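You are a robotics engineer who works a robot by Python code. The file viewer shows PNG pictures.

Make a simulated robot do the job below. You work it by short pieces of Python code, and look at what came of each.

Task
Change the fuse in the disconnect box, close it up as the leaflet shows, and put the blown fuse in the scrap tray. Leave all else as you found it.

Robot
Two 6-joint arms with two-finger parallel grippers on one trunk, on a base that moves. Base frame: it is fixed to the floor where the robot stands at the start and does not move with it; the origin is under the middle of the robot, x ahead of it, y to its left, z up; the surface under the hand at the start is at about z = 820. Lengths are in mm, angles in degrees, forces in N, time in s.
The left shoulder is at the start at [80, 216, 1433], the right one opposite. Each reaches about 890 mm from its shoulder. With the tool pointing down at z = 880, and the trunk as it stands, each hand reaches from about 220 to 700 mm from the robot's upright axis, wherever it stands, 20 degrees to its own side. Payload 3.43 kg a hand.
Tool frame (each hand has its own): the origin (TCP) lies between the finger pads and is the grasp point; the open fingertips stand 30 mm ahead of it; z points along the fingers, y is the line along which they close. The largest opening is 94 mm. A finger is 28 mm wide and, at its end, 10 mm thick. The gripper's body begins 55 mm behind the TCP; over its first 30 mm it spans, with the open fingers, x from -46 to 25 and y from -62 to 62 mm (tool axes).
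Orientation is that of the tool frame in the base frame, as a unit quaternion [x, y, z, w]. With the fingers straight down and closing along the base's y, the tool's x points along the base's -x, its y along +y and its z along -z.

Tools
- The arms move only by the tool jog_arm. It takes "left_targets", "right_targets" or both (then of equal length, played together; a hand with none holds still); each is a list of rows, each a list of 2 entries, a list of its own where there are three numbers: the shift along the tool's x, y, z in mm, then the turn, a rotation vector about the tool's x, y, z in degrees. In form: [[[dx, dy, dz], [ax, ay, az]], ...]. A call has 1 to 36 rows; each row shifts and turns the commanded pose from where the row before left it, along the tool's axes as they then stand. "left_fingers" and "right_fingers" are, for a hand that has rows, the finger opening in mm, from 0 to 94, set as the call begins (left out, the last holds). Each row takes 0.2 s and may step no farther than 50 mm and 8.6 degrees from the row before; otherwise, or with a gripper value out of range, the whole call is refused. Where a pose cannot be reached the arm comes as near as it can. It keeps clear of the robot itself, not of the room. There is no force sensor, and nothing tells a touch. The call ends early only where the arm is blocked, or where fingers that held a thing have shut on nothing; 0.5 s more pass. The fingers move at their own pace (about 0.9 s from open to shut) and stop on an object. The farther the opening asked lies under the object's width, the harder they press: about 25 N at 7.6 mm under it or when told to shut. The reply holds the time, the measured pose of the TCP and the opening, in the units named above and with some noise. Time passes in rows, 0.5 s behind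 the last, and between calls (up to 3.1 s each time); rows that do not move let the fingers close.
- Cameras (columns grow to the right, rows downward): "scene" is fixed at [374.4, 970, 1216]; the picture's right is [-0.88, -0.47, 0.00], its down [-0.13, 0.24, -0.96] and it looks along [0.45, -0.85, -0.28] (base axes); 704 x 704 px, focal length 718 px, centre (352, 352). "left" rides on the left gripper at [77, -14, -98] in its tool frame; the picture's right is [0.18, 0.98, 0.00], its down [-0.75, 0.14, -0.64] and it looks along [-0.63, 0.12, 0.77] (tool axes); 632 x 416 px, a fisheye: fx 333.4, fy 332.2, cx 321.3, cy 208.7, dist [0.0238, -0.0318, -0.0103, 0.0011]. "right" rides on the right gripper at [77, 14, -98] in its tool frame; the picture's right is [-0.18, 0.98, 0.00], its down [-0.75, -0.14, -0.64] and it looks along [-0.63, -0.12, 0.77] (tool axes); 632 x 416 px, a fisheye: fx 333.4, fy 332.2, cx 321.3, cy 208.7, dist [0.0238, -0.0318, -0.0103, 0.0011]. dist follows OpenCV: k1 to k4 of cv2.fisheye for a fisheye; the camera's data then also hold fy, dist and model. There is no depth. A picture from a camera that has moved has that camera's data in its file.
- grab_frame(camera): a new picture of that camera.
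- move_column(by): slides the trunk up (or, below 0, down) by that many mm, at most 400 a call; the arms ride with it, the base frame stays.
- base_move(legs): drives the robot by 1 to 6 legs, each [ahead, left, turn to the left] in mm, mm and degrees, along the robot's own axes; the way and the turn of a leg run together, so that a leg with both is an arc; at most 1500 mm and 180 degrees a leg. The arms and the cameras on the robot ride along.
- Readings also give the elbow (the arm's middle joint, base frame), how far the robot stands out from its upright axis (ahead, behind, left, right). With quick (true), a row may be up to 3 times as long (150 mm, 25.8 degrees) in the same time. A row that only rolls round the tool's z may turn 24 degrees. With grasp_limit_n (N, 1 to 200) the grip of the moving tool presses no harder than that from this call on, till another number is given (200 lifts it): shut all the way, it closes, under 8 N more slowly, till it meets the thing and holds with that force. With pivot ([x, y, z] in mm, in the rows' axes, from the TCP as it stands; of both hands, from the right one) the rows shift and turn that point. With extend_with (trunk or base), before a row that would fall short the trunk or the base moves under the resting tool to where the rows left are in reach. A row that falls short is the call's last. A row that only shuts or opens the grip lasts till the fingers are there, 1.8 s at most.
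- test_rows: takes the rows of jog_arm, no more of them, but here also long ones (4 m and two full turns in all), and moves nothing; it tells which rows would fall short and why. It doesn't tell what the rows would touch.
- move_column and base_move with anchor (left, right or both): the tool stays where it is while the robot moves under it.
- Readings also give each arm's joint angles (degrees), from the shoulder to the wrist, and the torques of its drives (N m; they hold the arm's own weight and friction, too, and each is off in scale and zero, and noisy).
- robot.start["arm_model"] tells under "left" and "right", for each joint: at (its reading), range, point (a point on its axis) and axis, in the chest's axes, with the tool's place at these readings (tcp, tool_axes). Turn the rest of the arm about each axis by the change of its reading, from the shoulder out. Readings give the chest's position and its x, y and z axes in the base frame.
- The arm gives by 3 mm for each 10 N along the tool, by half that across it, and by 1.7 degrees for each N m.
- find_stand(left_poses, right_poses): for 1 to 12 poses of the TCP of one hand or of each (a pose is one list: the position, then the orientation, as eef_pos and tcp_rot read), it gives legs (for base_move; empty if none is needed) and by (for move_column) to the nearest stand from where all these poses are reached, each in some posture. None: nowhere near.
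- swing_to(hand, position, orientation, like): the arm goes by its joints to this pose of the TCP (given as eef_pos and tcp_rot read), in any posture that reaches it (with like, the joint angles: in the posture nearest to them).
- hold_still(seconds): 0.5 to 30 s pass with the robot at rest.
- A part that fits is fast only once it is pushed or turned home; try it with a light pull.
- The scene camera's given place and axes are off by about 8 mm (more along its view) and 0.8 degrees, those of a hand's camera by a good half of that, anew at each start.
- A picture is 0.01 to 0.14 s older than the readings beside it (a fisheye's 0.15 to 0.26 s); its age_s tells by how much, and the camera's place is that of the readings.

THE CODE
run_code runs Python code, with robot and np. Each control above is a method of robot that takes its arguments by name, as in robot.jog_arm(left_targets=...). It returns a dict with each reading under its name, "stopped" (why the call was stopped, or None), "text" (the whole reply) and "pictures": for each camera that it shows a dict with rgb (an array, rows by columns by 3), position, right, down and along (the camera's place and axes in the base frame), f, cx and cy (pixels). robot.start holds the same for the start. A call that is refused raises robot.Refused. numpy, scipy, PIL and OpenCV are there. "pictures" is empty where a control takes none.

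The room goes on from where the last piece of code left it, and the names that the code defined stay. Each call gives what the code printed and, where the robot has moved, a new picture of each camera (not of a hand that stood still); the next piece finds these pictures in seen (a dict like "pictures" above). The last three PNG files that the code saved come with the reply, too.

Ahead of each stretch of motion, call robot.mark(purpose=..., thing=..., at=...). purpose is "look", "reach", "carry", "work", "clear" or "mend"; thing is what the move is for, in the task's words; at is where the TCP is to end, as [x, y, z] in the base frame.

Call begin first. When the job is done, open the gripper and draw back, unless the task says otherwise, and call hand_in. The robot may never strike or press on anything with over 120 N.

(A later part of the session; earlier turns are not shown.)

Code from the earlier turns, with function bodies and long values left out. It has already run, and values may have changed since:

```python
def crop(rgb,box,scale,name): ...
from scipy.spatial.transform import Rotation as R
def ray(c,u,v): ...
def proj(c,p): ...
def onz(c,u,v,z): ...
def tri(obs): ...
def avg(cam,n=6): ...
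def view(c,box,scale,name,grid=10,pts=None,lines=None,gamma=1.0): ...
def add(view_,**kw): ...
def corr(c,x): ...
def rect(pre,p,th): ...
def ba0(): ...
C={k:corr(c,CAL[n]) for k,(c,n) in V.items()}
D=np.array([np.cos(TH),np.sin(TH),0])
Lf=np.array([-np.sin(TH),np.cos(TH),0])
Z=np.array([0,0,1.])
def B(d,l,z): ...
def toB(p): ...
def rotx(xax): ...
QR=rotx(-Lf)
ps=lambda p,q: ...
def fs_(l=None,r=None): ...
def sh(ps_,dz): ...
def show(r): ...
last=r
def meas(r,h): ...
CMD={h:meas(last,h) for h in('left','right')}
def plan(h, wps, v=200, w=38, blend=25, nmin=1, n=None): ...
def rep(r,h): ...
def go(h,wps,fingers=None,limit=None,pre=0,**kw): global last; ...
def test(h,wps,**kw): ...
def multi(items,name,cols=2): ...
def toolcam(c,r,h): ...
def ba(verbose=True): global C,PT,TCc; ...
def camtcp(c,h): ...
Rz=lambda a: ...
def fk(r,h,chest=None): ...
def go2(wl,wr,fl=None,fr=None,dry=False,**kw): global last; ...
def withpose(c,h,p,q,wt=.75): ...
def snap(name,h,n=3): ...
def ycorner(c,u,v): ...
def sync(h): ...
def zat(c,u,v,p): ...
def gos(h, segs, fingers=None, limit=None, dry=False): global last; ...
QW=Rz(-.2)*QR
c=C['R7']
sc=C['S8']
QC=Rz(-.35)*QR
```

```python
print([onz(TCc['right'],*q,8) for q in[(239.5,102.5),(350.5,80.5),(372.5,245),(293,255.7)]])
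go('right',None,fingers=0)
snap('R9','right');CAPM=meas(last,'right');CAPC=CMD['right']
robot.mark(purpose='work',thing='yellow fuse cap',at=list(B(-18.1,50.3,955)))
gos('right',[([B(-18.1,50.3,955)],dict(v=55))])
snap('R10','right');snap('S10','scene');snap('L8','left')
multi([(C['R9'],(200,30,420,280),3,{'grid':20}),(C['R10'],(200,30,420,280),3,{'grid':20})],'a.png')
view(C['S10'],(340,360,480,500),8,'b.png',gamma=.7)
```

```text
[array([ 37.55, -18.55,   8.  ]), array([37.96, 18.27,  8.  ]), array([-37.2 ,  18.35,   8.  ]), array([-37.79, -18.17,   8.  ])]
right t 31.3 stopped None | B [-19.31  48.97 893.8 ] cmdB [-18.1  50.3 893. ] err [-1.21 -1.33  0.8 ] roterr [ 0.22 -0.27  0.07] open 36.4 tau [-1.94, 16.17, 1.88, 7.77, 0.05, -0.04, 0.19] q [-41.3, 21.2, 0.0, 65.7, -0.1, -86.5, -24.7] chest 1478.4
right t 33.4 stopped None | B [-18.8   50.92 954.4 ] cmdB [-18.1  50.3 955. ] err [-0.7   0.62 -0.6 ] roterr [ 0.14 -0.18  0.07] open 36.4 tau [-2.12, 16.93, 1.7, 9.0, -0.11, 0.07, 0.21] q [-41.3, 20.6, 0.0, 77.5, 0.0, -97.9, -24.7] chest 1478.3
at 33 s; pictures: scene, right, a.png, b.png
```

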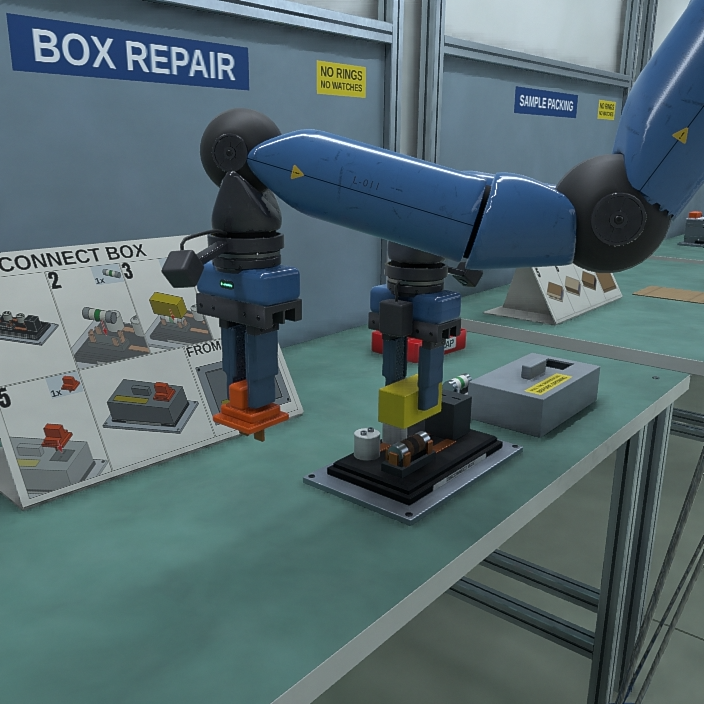

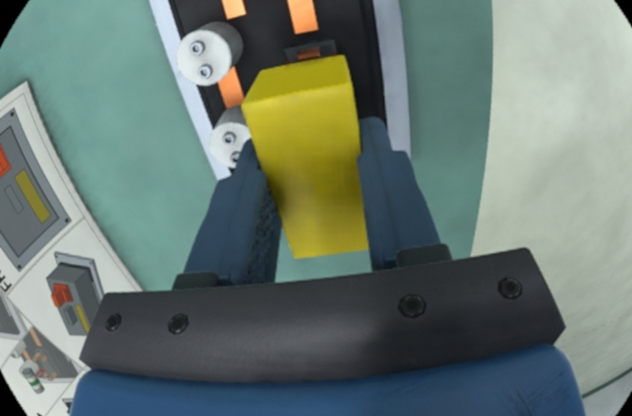

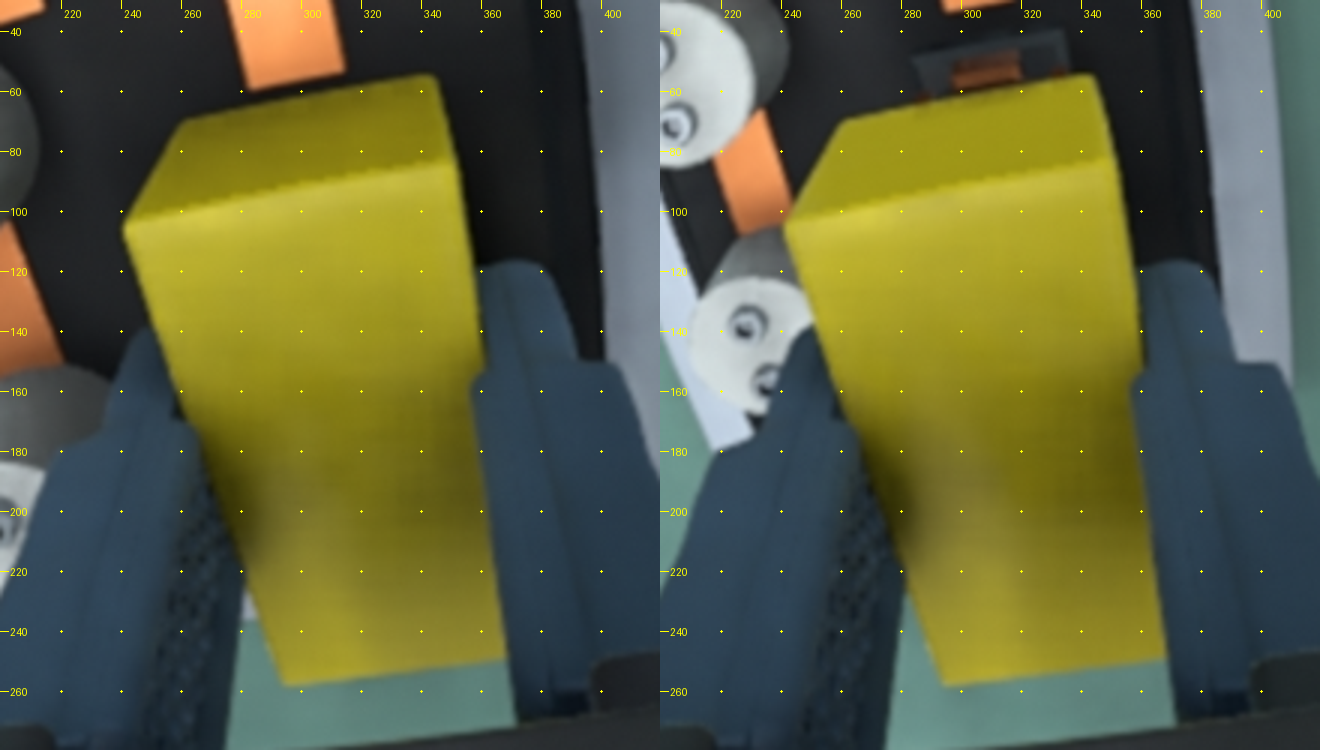

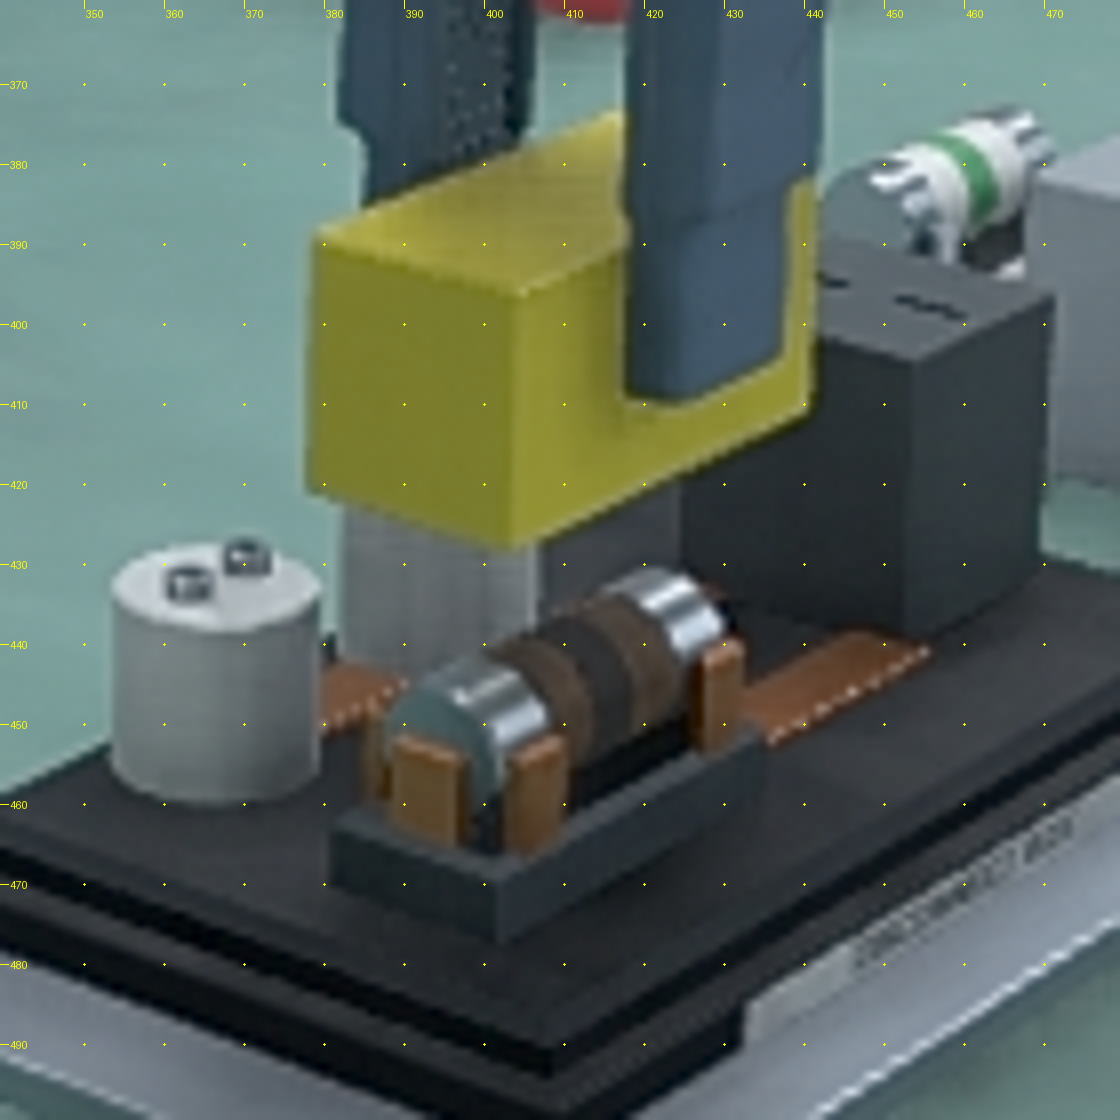

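```python
robot.mark(purpose='carry',thing='yellow fuse cap',at=list(B(128,-85,869)))
gos('right',[([B(115,-75,955),B(128,-85,925),B(128,-85,878)],dict(v=170,blend=25)),([B(128,-85,868.3)],dict(v=25))])
snap('R11','right');snap('S11','scene',6)
view(C['S11'],(340,360,480,500),8,'b.png',gamma=.7)
```

```text
right t 36.1 stopped None | B [127.36 -83.53 868.3 ] cmdB [128.  -85.  868.3] err [-0.64  1.47  0.  ] roterr [ 0.14 -0.18  0.07] open 36.4 tau [-1.04, 16.59, 2.0, 8.4, -0.08, 0.18, 0.17] q [-17.0, 18.7, 0.0, 64.8, 0.1, -83.2, -48.9] chest 1478.3
at 36 s; pictures: scene, right, b.png
```

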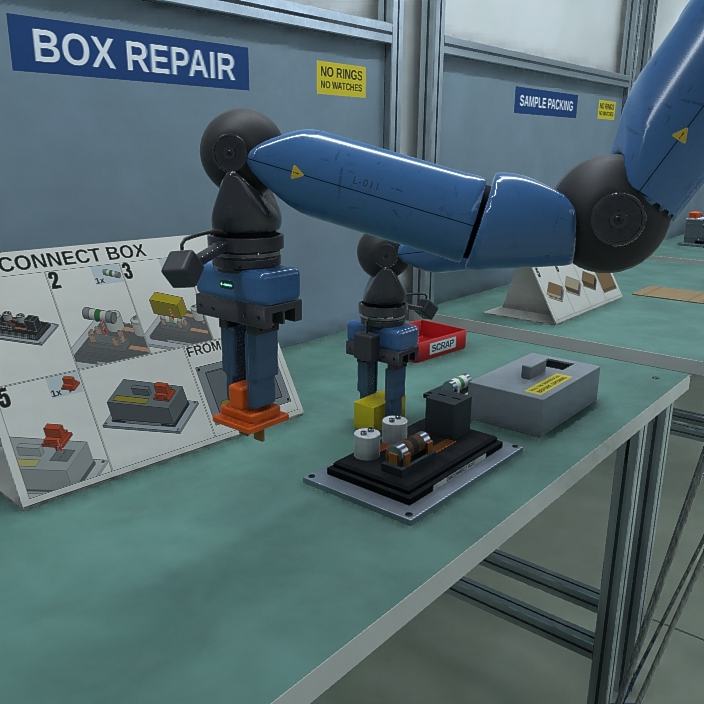

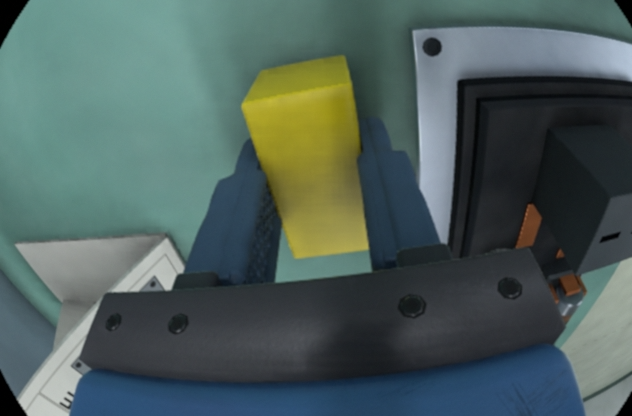

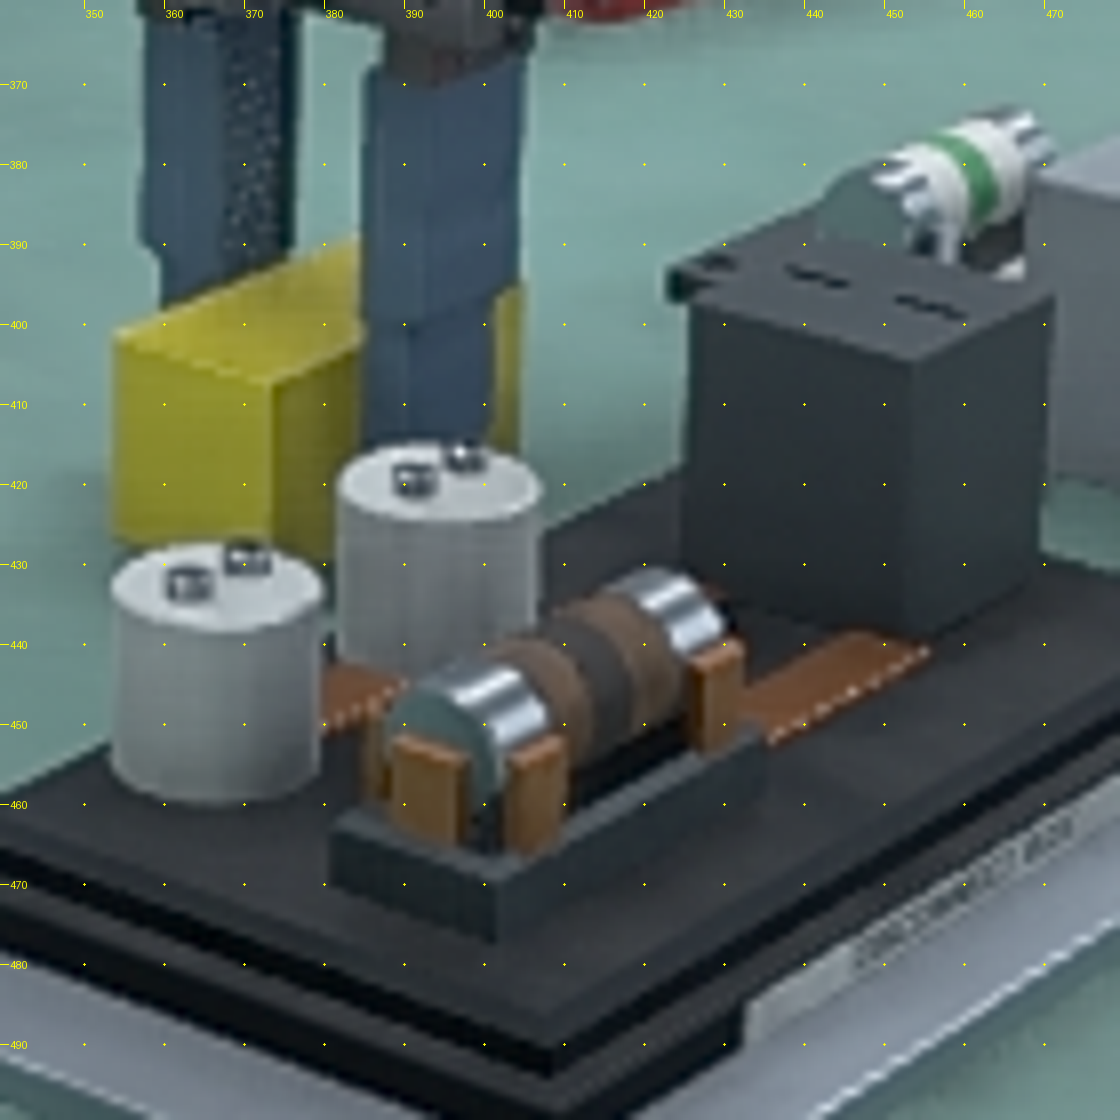

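```python
CAPPARK=meas(last,'right');CAPPARKC=CMD['right']
robot.mark(purpose='clear',thing='yellow fuse cap',at=list(B(128,-85,930)))
go('right',None,fingers=45)
snap('R12','right');CAPPARK2=meas(last,'right')
robot.mark(purpose='reach',thing='blown fuse',at=list(B(-18.3,50,888)))
gos('right',[([B(128,-85,940),B(0,33,940),B(-18.3,50,924)],dict(v=170,blend=25))])
snap('R13','right',5)
multi([(C['R11'],(200,30,420,280),3,{'grid':20}),(C['R12'],(200,30,420,280),3,{'grid':20})],'a.png')
view(C['R13'],(250,35,390,195),8,'b.png',gamma=.7)
```

```text
right t 37.1 stopped None | B [127.79 -83.14 868.1 ] cmdB [128.  -85.  868.3] err [-0.21  1.86 -0.2 ] roterr [ 0.14 -0.18  0.07] open 45.3 tau [-1.8, 15.99, 1.66, 9.02, -0.13, 0.09, 0.1] q [-17.0, 18.8, 0.0, 64.5, 0.1, -83.0, -48.9] chest 1478.3
right t 39.5 stopped None | B [-18.06  49.34 924.7 ] cmdB [-18.3  50.  924. ] err [ 0.24 -0.66  0.7 ] roterr [ 0.05 -0.25 -0.09] open 45.3 tau [-1.16, 16.01, 2.09, 9.07, 0.0, 0.19, 0.16] q [-41.2, 20.6, 0.0, 71.9, -0.1, -92.4, -24.7] chest 1478.3
at 40 s; pictures: scene, right, a.png, b.png
```

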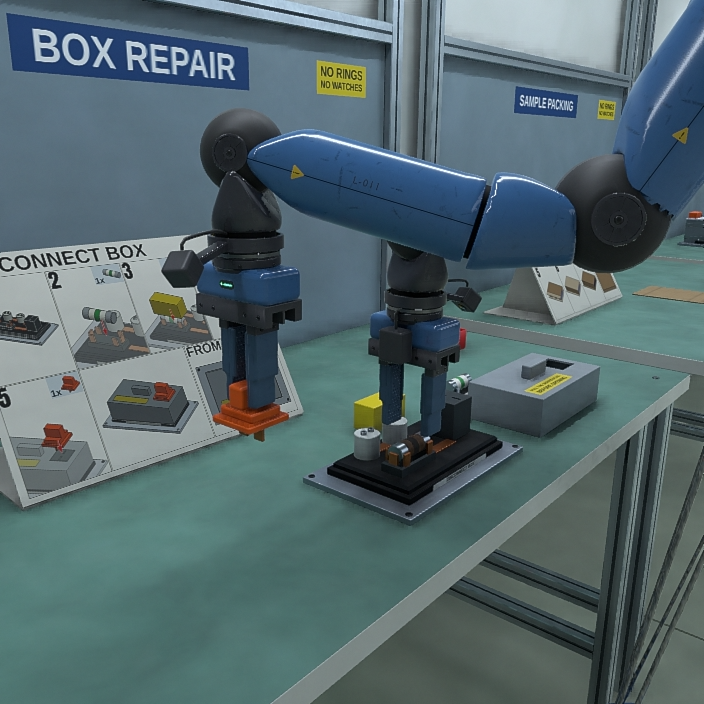

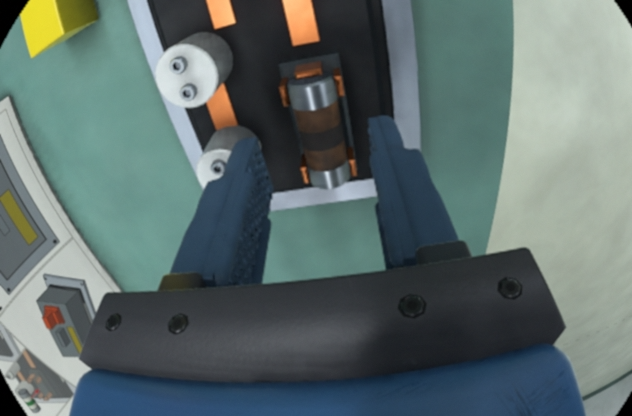

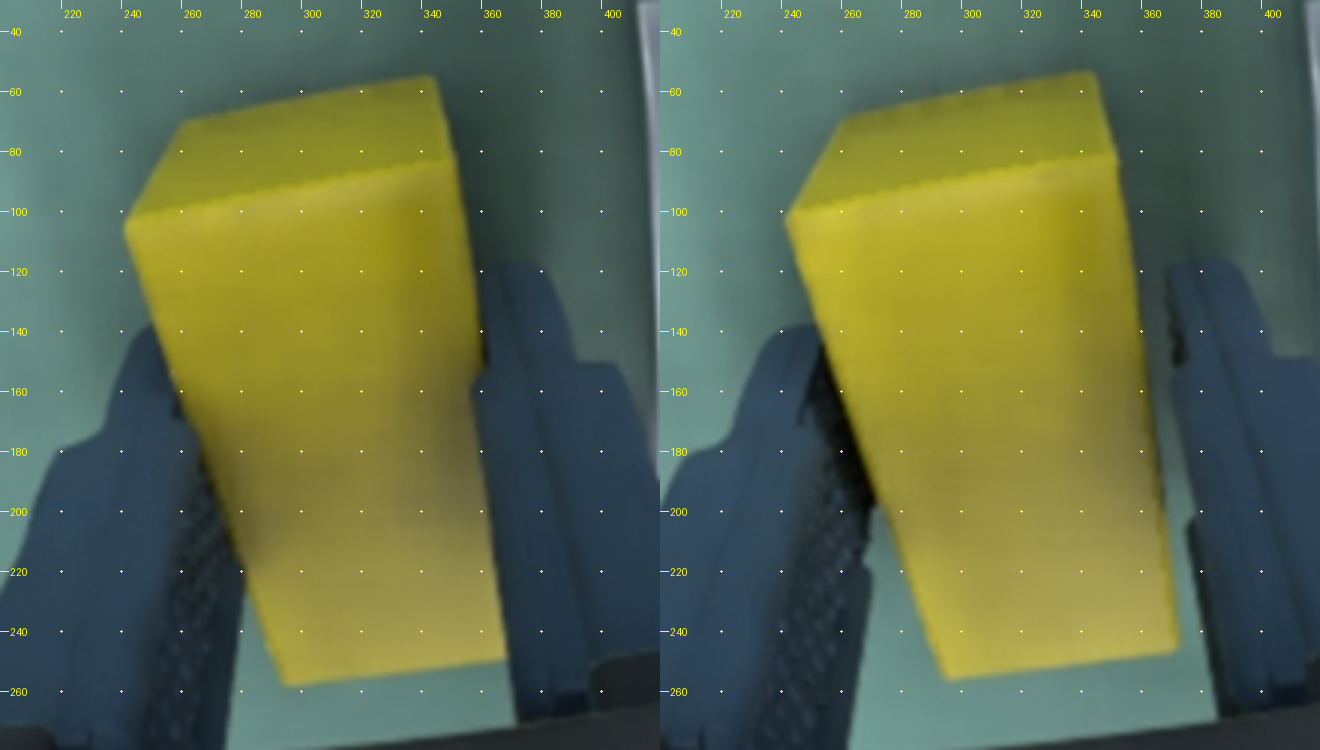

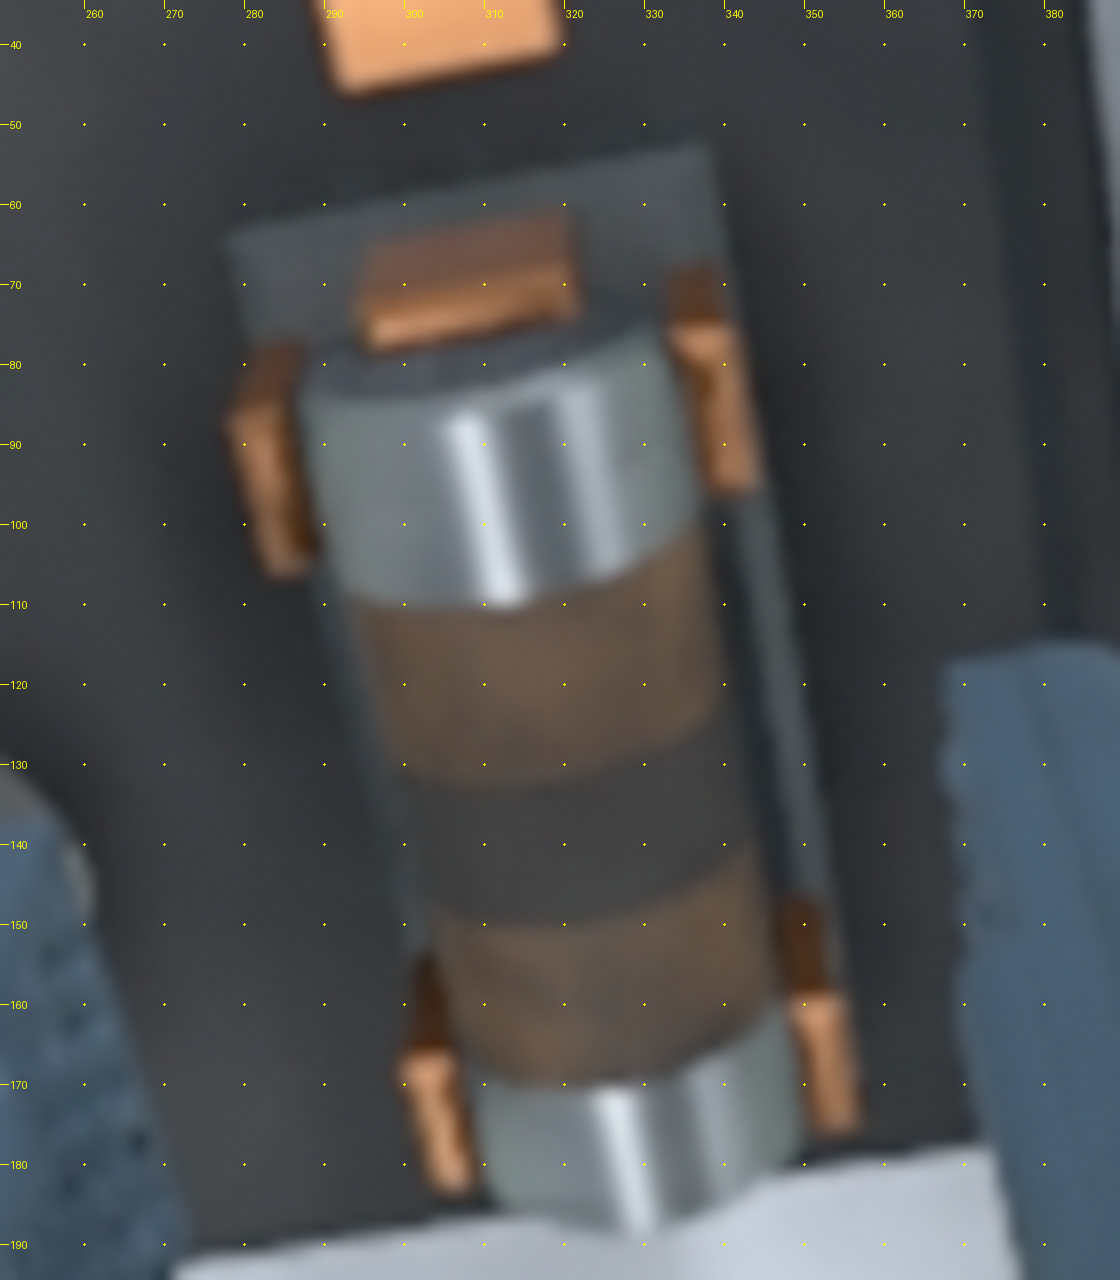

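```python
c=C['R13'];sc=C['S11']
for n,a,b in(('clipNR',(429.3,440.7),(338.5,85.5)),('clipNL',(406.8,452.7),(352.5,167.5)),('blockNR',(435.5,450.7),(338.3,52))):
    p,e=tri([(sc,*a),(c,*b)]);print(n,toB(p),e)
cl=[toB(onz(c,*q,868)) for q in[(338.5,85.5),(352.5,167.5),(283.2,96),(304,175)]];print(cl,np.mean(cl,0))
print('inner ends',[toB(onz(c,*q,868)) for q in[(341,96),(351,159),(309,76.5)]])
def fuse_lines(cen,ax,r=11.1,hl=29,marks=(17.5,4.7),up=Z):
    side=np.cross(ax,up);out=[]
    for t in (hl,-hl)+tuple(marks)+tuple(-m for m in marks):
        a=np.radians(np.linspace(-20,200,16));P=[cen+t*ax+r*(np.cos(x)*side+np.sin(x)*up) for x in a]
        out+=list(zip(P[:-1],P[1:]))
    for sg in(1,-1):out.append((cen+hl*ax+sg*r*side,cen-hl*ax+sg*r*side))
    return out
fl=fuse_lines(B(-18.6,50.2,867),Lf)
multi([(c,(260,50,380,200),6,dict(lines=fl,gamma=.7)),(sc,(375,410,445,490),10,dict(lines=fl,gamma=.7))],'a.png')
print('spare',toB(tri([(C['R0'],296.2,223.5),(C['R5'],139,183),(sc,457,383)])[0]))
fl2=fuse_lines(tri([(C['R0'],296.2,223.5),(C['R5'],139,181),(sc,457,383)])[0],Lf)
multi([(C['R5'],(95,120,195,240),6,dict(lines=fl2,gamma=.7)),(C['R0'],(255,195,340,250),7,dict(lines=fl2,gamma=.7)),(sc,(430,360,480,400),12,dict(lines=fl2,gamma=.7))],'b.png',3)
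```

```text
clipNR [-31.81  27.82 872.03] [0.23929550016721685, 0.23929550016724874]
clipNL [-31.55  73.81 871.82] [0.014519909048720206, 0.014519909049068818]
blockNR [-34.12  16.14 855.65] [0.01671954359331923, 0.01671954359301135]
[array([-31.52,  29.33, 868.  ]), array([-31.49,  76.31, 868.  ]), array([ -4.9 ,  29.58, 868.  ]), array([ -4.75,  76.38, 868.  ])] [-18.16  52.9  868.  ]
inner ends [array([-31.81,  34.81, 868.  ]), array([-31.43,  70.82, 868.  ]), array([-18.93,  22.42, 868.  ])]
spare [ 109.43 -269.73  839.92]
at 40 s; pictures: a.png, b.png
```

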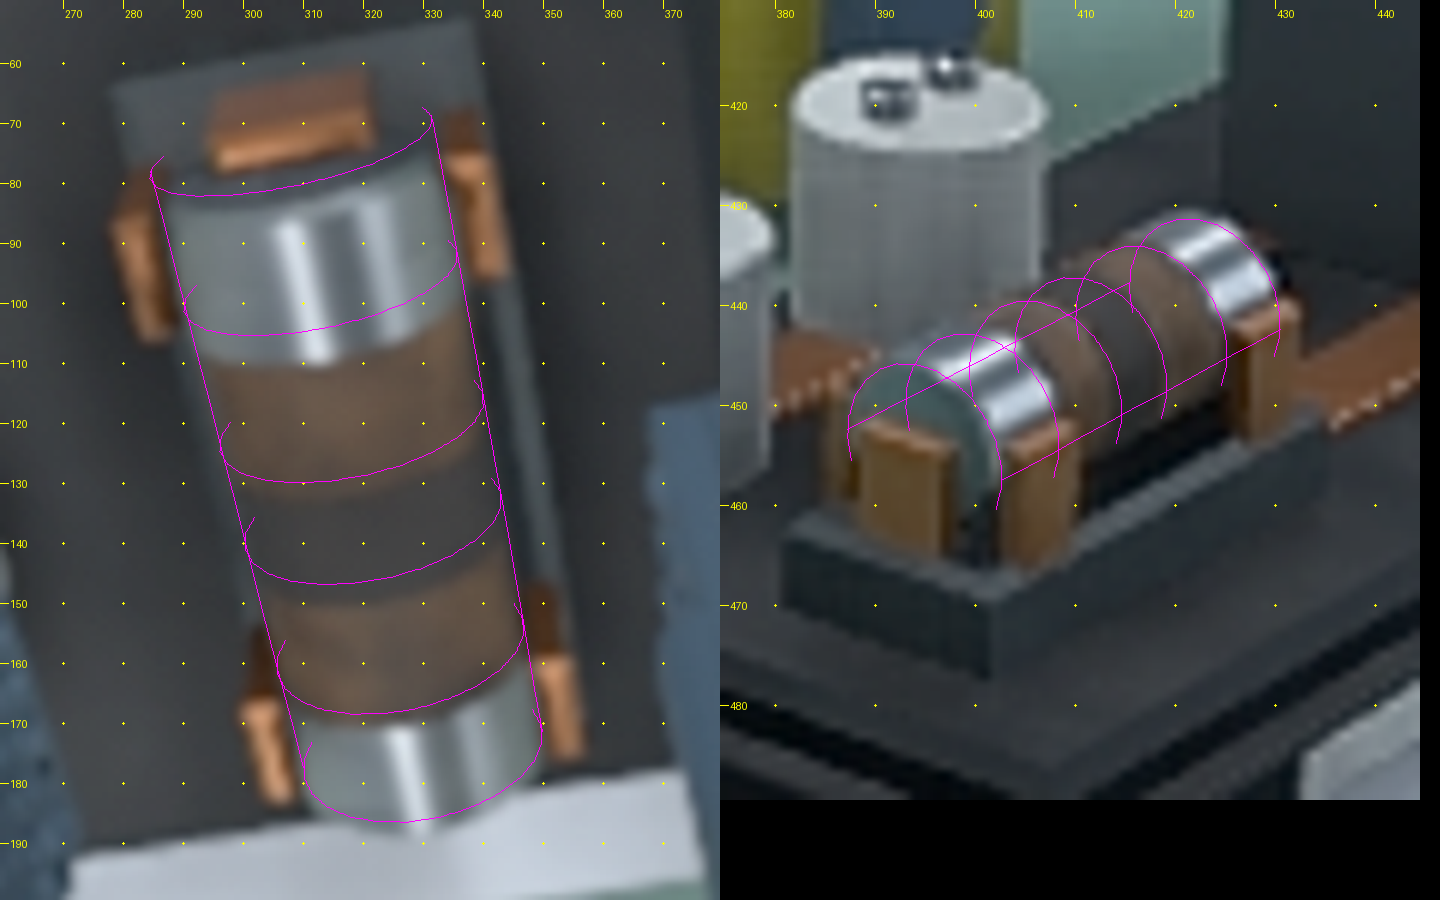

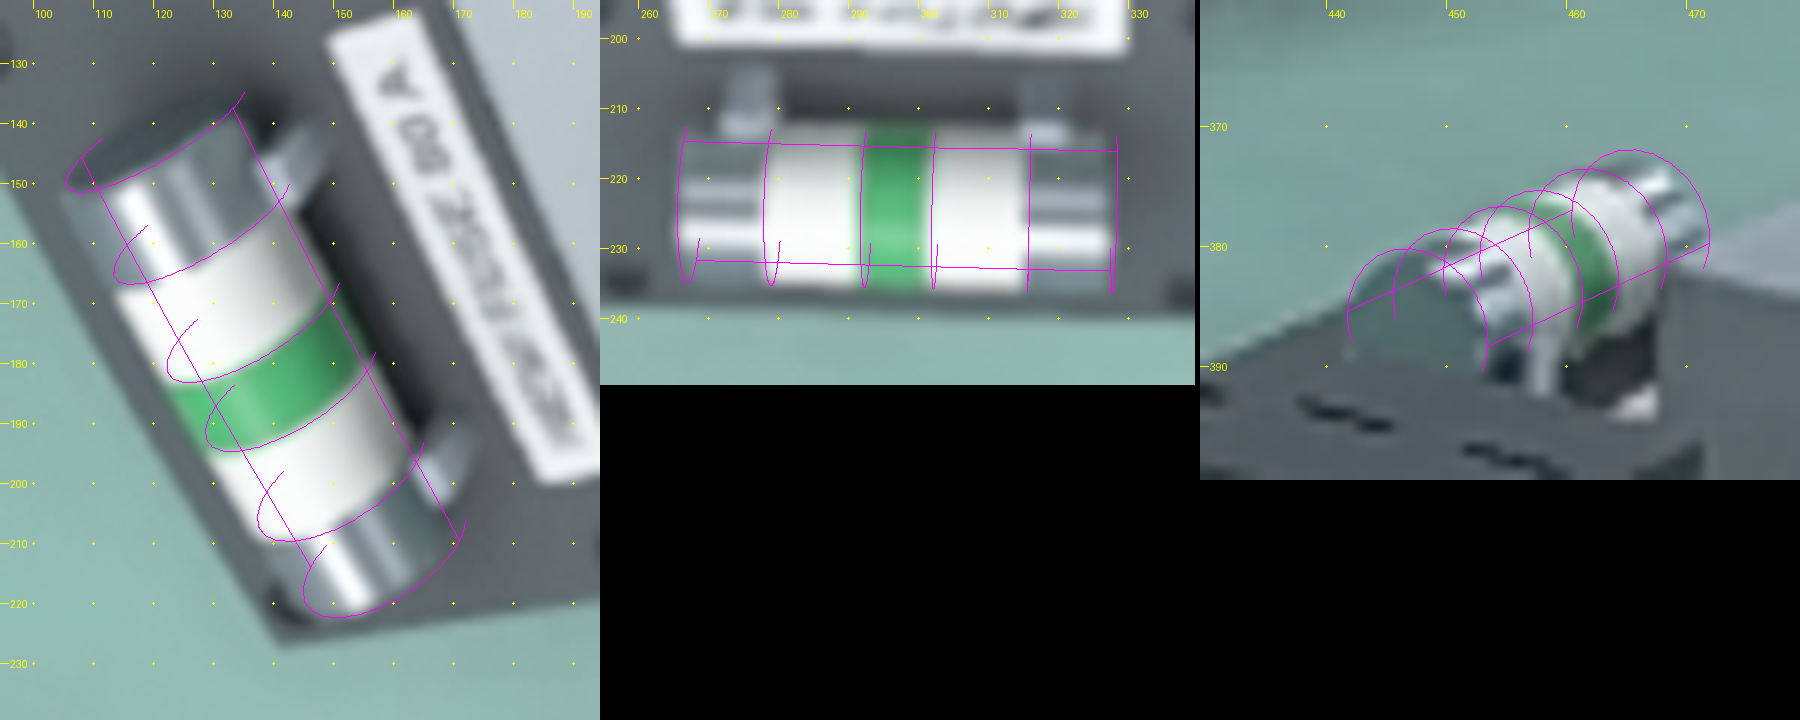

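```python
robot.mark(purpose='reach',thing='blown fuse',at=list(B(-18.7,51,889)))
gos('right',[([(B(-18.9,51.2,888.8),Rz(-.25)*QR)],dict(v=60))],fingers=34)
snap('R14','right',4);snap('S12','scene')
multi([(C['R14'],(240,60,390,250),5,dict(gamma=.7)),(C['S12'],(375,410,445,490),10,dict(gamma=.7))],'a.png')
```

```text
right t 40.8 stopped None | B [-18.29  50.92 888.9 ] cmdB [-18.9  51.2 888.8] err [ 0.61 -0.28  0.1 ] roterr [ 0.14 -0.18 -0.03] open 34.5 tau [-1.86, 16.5, 2.43, 9.23, -0.03, 0.03, 0.24] q [-41.3, 21.8, 0.0, 63.9, -0.1, -85.5, -24.6] chest 1478.3
at 41 s; pictures: scene, right, a.png
```

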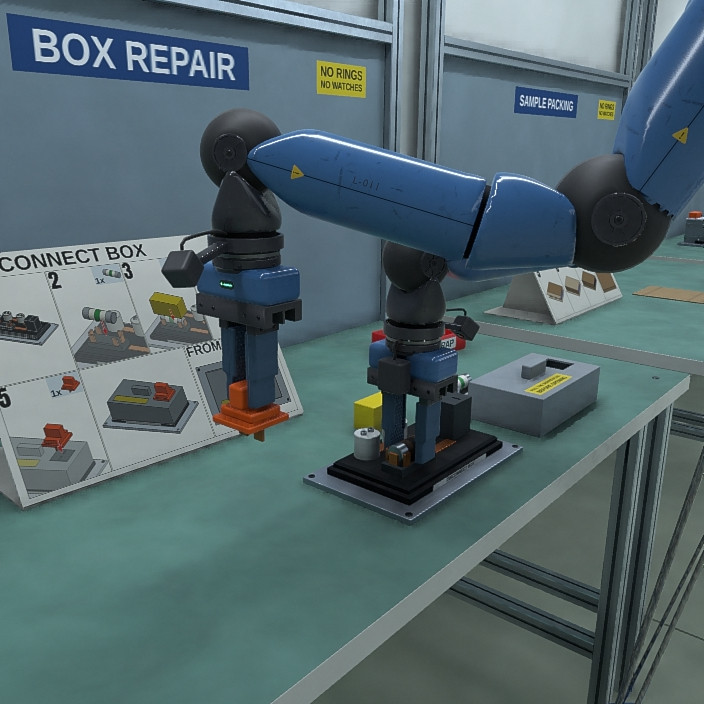

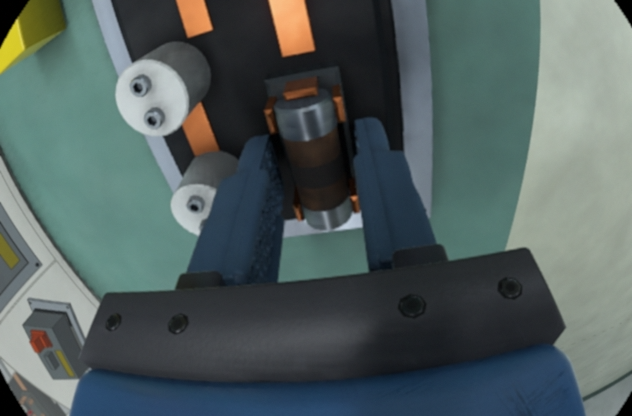

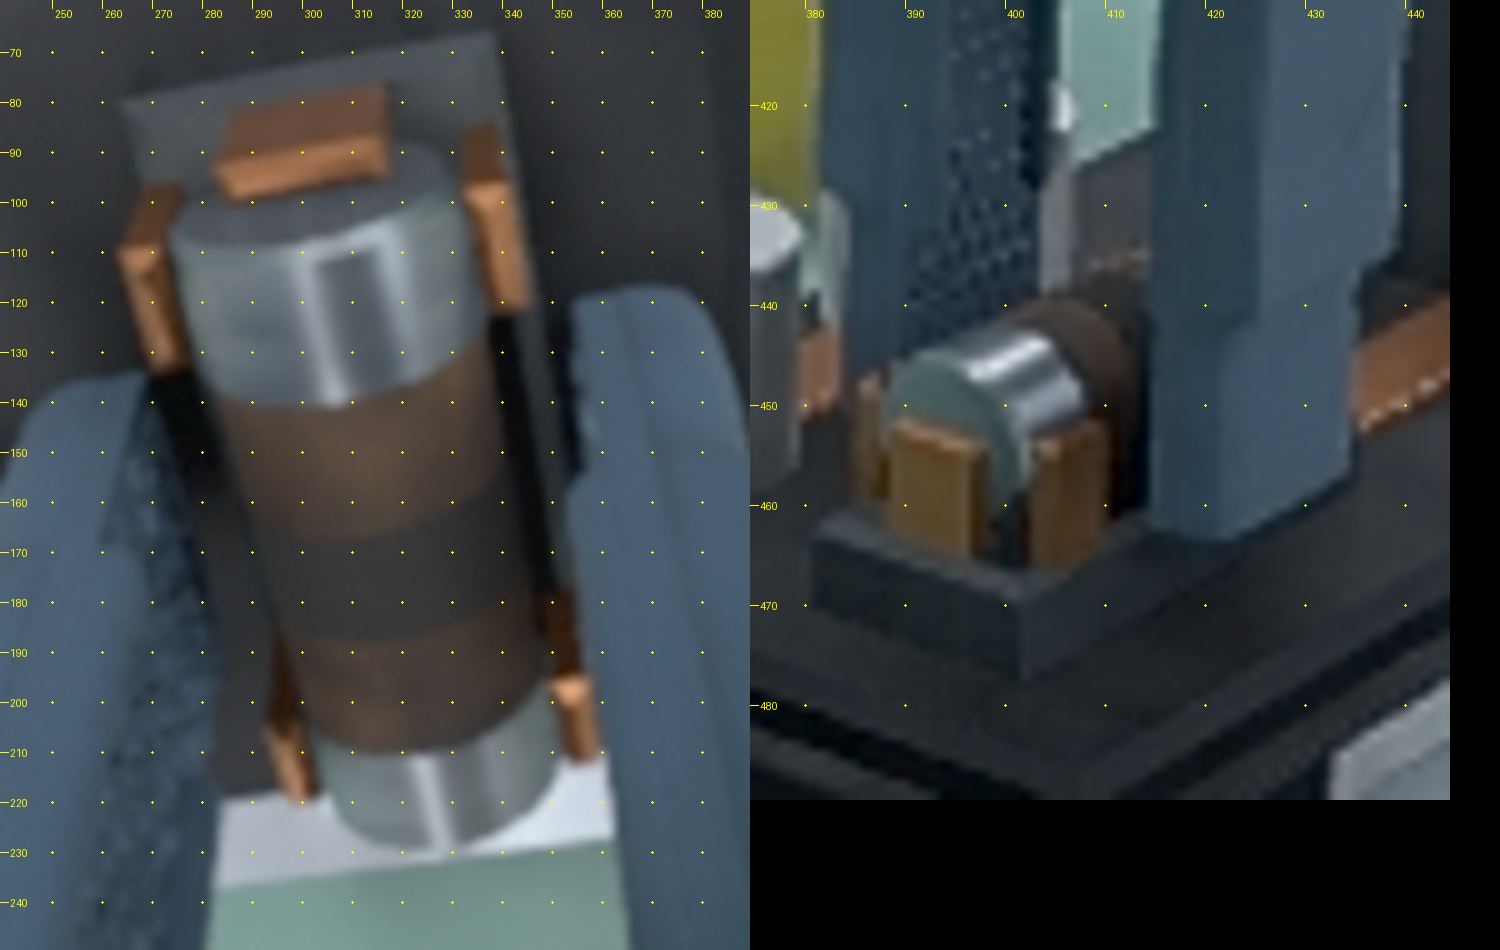

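```python
e=[onz(TCc['right'],*q,17) for q in[(341.5,122),(353.5,195),(272,134),(295.5,204)]];print(e)
assert min(abs(x[0]) for x in e)>15
go('right',None,fingers=0)
snap('R15','right',4);FUSEM=meas(last,'right');FUSEC=CMD['right'];snap('S13','scene')
assert 18<last['right_opening']<24
robot.mark(purpose='work',thing='blown fuse',at=list(B(-18.9,51.2,925)))
gos('right',[([B(-18.9,51.2,925)],dict(v=40))])
snap('R16','right',4);snap('S14','scene')
multi([(C['R15'],(240,40,390,250),4.5,dict(gamma=.7)),(C['R16'],(240,40,390,250),4.5,dict(gamma=.7))],'a.png')
view(C['S14'],(360,380,460,490),8,'b.png',gamma=.7)
```

```text
[array([19.64, 13.01, 17.  ]), array([-14.68,  13.06,  17.  ]), array([ 19.53, -13.23,  17.  ]), array([-15.14, -12.17,  17.  ])]
Traceback (most recent call last):
  File "code31", line 3, in <module>
    assert min(abs(x[0]) for x in e)>15
           ^^^^^^^^^^^^^^^^^^^^^^^^^^^^
AssertionError
at 41 s; pictures: none, as the robot has not moved
```

```python
def ond(c,u,v,d):
    o,w=ray(c,u,v);t=(d-toB(o)[0])/(w@D);return toB(o+t*w)
sc=C['S12']
print('finger edge',ond(sc,414.3,455,-36.5),'clip edge',ond(sc,410.3,455,-33.4),'right clip inner',ond(C['S11'],427.5,447,-33.4))
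for n,a,b,s_ in(('NR',(338.5,85.5),(339,109),(429.3,440.7)),('NL',(352.5,167.5),(354.8,203.5),(406.8,452.7))):
    print(n,toB(tri([(C['R13'],*a),(C['R14'],*b)])[0]),toB(tri([(sc,*s_),(C['R14'],*b)])[0]))
print('bar',toB(tri([(C['R7'],303,42.7),(C['R14'],281.5,57.5)])[0]),[toB(onz(C[k],*q,847)) for k,q in(('R7',(303,42.7)),('R8',(282,58.3)),('R9',(282,60)),('R13',(291.7,46.7)),('R14',(281.5,57.5)))])
```

```text
finger edge [-36.5   65.55 867.56] clip edge [-33.4   69.23 867.91] right clip inner [-33.4   33.28 866.02]
NR [-30.75  36.3  847.67] [-31.06  26.21 871.24]
NL [-30.78  86.7  852.13] [-30.57  71.7  870.63]
bar [ -9.64  11.02 837.62] [array([-10.56,   9.31, 847.  ]), array([-10.64,   9.45, 847.  ]), array([-11.38,   9.59, 847.  ]), array([-11.49,  10.84, 847.  ]), array([-11.22,   8.91, 847.  ])]
at 41 s; pictures: none, as the robot has not moved
```

```python
go('right',None,fingers=0)
snap('R15','right',4);FUSEM=meas(last,'right');FUSEC=CMD['right'];snap('S13','scene',5)
assert 18<last['right_opening']<24
robot.mark(purpose='work',thing='blown fuse',at=list(B(-18.9,51.2,920)))
gos('right',[([B(-18.9,51.2,920)],dict(v=40))])
snap('R16','right',4);snap('S14','scene',5);FUSEUP=meas(last,'right')
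multi([(C['R15'],(240,40,390,250),4.5,dict(gamma=.7)),(C['R16'],(240,40,390,250),4.5,dict(gamma=.7))],'a.png')
view(C['S14'],(360,380,460,490),8,'b.png',gamma=.7)
```

```text
right t 41.8 stopped None | B [-18.11  50.55 888.7 ] cmdB [-18.9  51.2 888.8] err [ 0.79 -0.65 -0.1 ] roterr [ 0.22 -0.27 -0.03] open 21.0 tau [-2.59, 16.54, 2.52, 8.22, 0.3, -0.01, 0.14] q [-41.4, 21.7, 0.0, 64.0, -0.1, -85.5, -24.5] chest 1478.6
right t 43.4 stopped None | B [-19.73  51.44 920.6 ] cmdB [-18.9  51.2 920. ] err [-0.83  0.24  0.6 ] roterr [ 0.23 -0.11 -0.03] open 21.0 tau [-1.82, 18.14, 2.08, 8.89, -0.1, 0.08, 0.18] q [-41.4, 21.0, 0.0, 70.8, -0.1, -91.6, -24.5] chest 1477.2
at 43 s; pictures: scene, right, a.png, b.png
```

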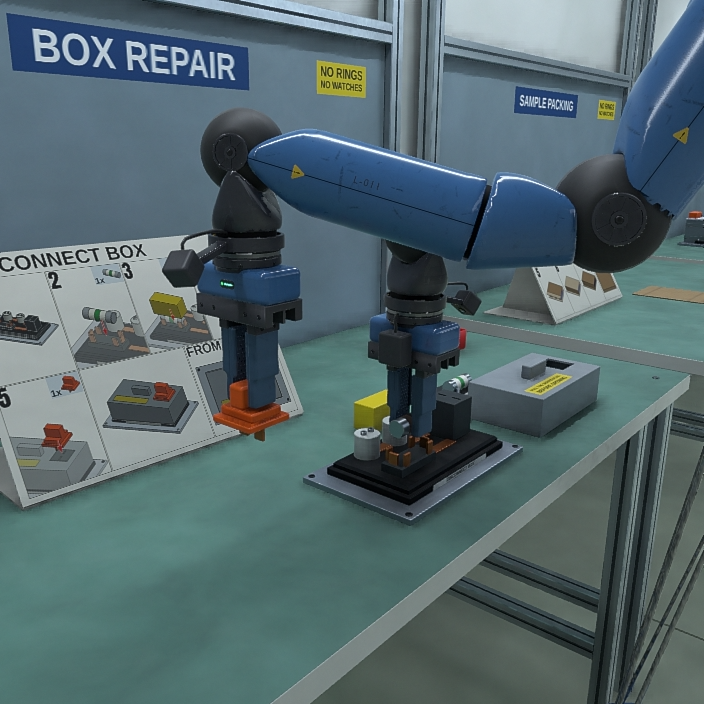

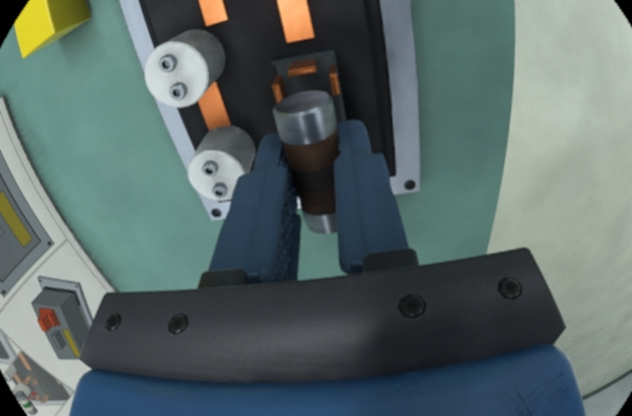

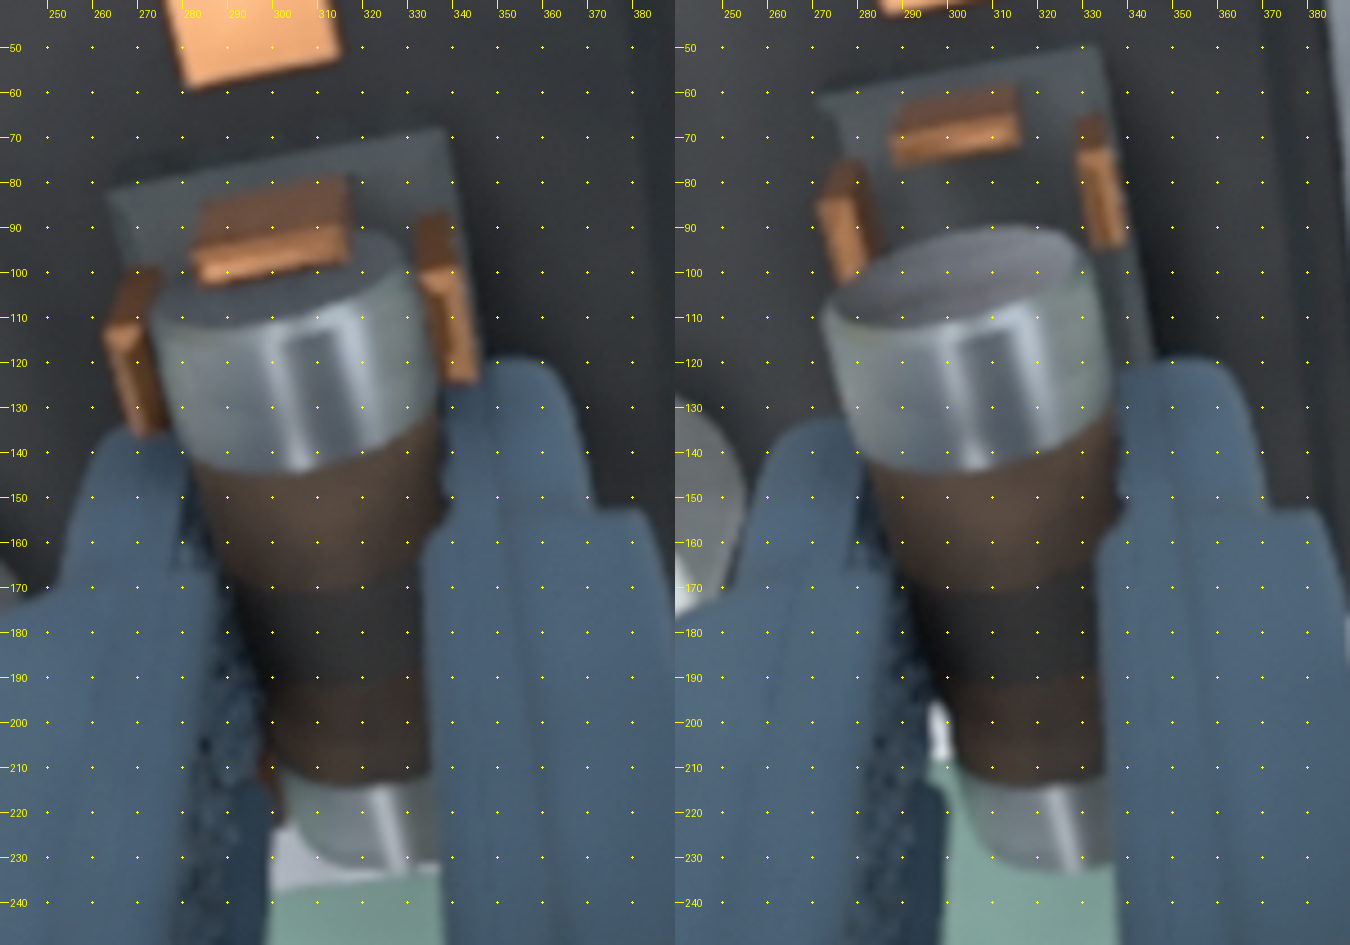

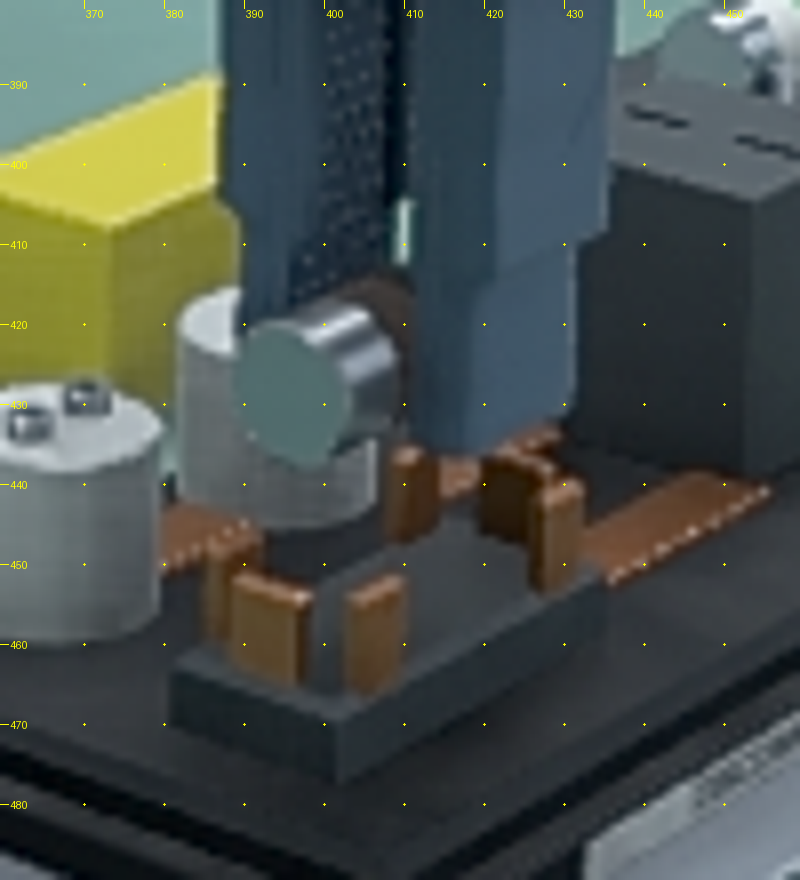

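```python
sc=C['S0']
tb=[onz(sc,*q,820) for q in [(371.5,350.7),(414.5,363),(465,348)]];print(tb,[toB(p) for p in tb]);TRAY=(tb[0]+tb[2])/2;print(TRAY,toB(TRAY),zat(sc,415.5,343.5,tb[1]))
print('leaflet',[toB(onz(sc,*q,820)) for q in [(303,414),(24,509)]],toB(onz(C['R11'],168,235,820)),toB(onz(C['R11'],16,243,820)))
T=np.array([892,-312,0.])
segs=[([B(-18.9,51.2,948),B(60,-100,948),T+Z*940,T+Z*915],dict(v=220,blend=25)),([T+Z*856],dict(v=60))]
gos('right',segs,dry=True)
```

```text
[array([ 980.15, -269.99,  820.  ]), array([ 872.09, -233.52,  820.  ]), array([ 822.99, -380.24,  820.  ])] [array([ 375.33, -382.21,  820.  ]), array([ 262.08, -368.8 ,  820.  ]), array([ 244.28, -522.49,  820.  ])]
[ 901.57 -325.11  820.  ] [ 309.8  -452.35  820.  ] 858.1300721949372
leaflet [array([238.05, -37.17, 820.  ]), array([271.92, 380.66, 820.  ])] [236.67 -33.93 820.  ] [425.27 -48.24 820.  ]
23 every row is in reach
at 43 s; pictures: scene
```

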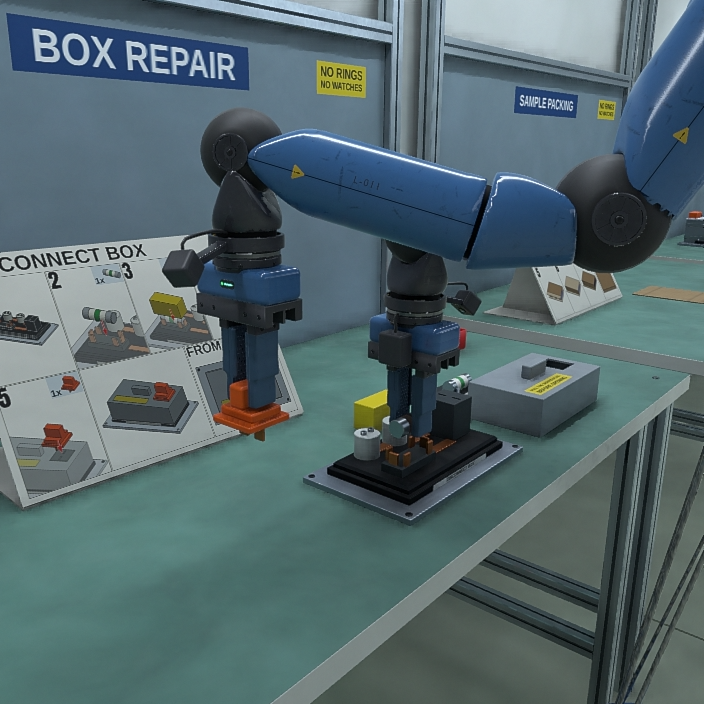

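```python
robot.mark(purpose='carry',thing='blown fuse',at=list(T+Z*856))
gos('right',[([B(-5,30,948),B(250,-367,940),T+Z*908],dict(v=220,blend=30))])
snap('R17','right');snap('S15','scene')
view(C['S15'],(355,270,485,375),8,'b.png')
```

```text
right t 47.1 stopped None | B [ 299.93 -442.67  904.6 ] cmdB [ 297.74 -441.49  908.  ] err [ 2.19 -1.17 -3.4 ] roterr [ 0.14 -0.18 -0.03] open 21.0 tau [-2.0, 18.93, 2.01, 9.77, -0.19, 0.03, 0.19] q [29.7, 29.8, 0.0, 54.1, 0.2, -83.7, -95.7] chest 1477.1
at 47 s; pictures: scene, right, b.png
```

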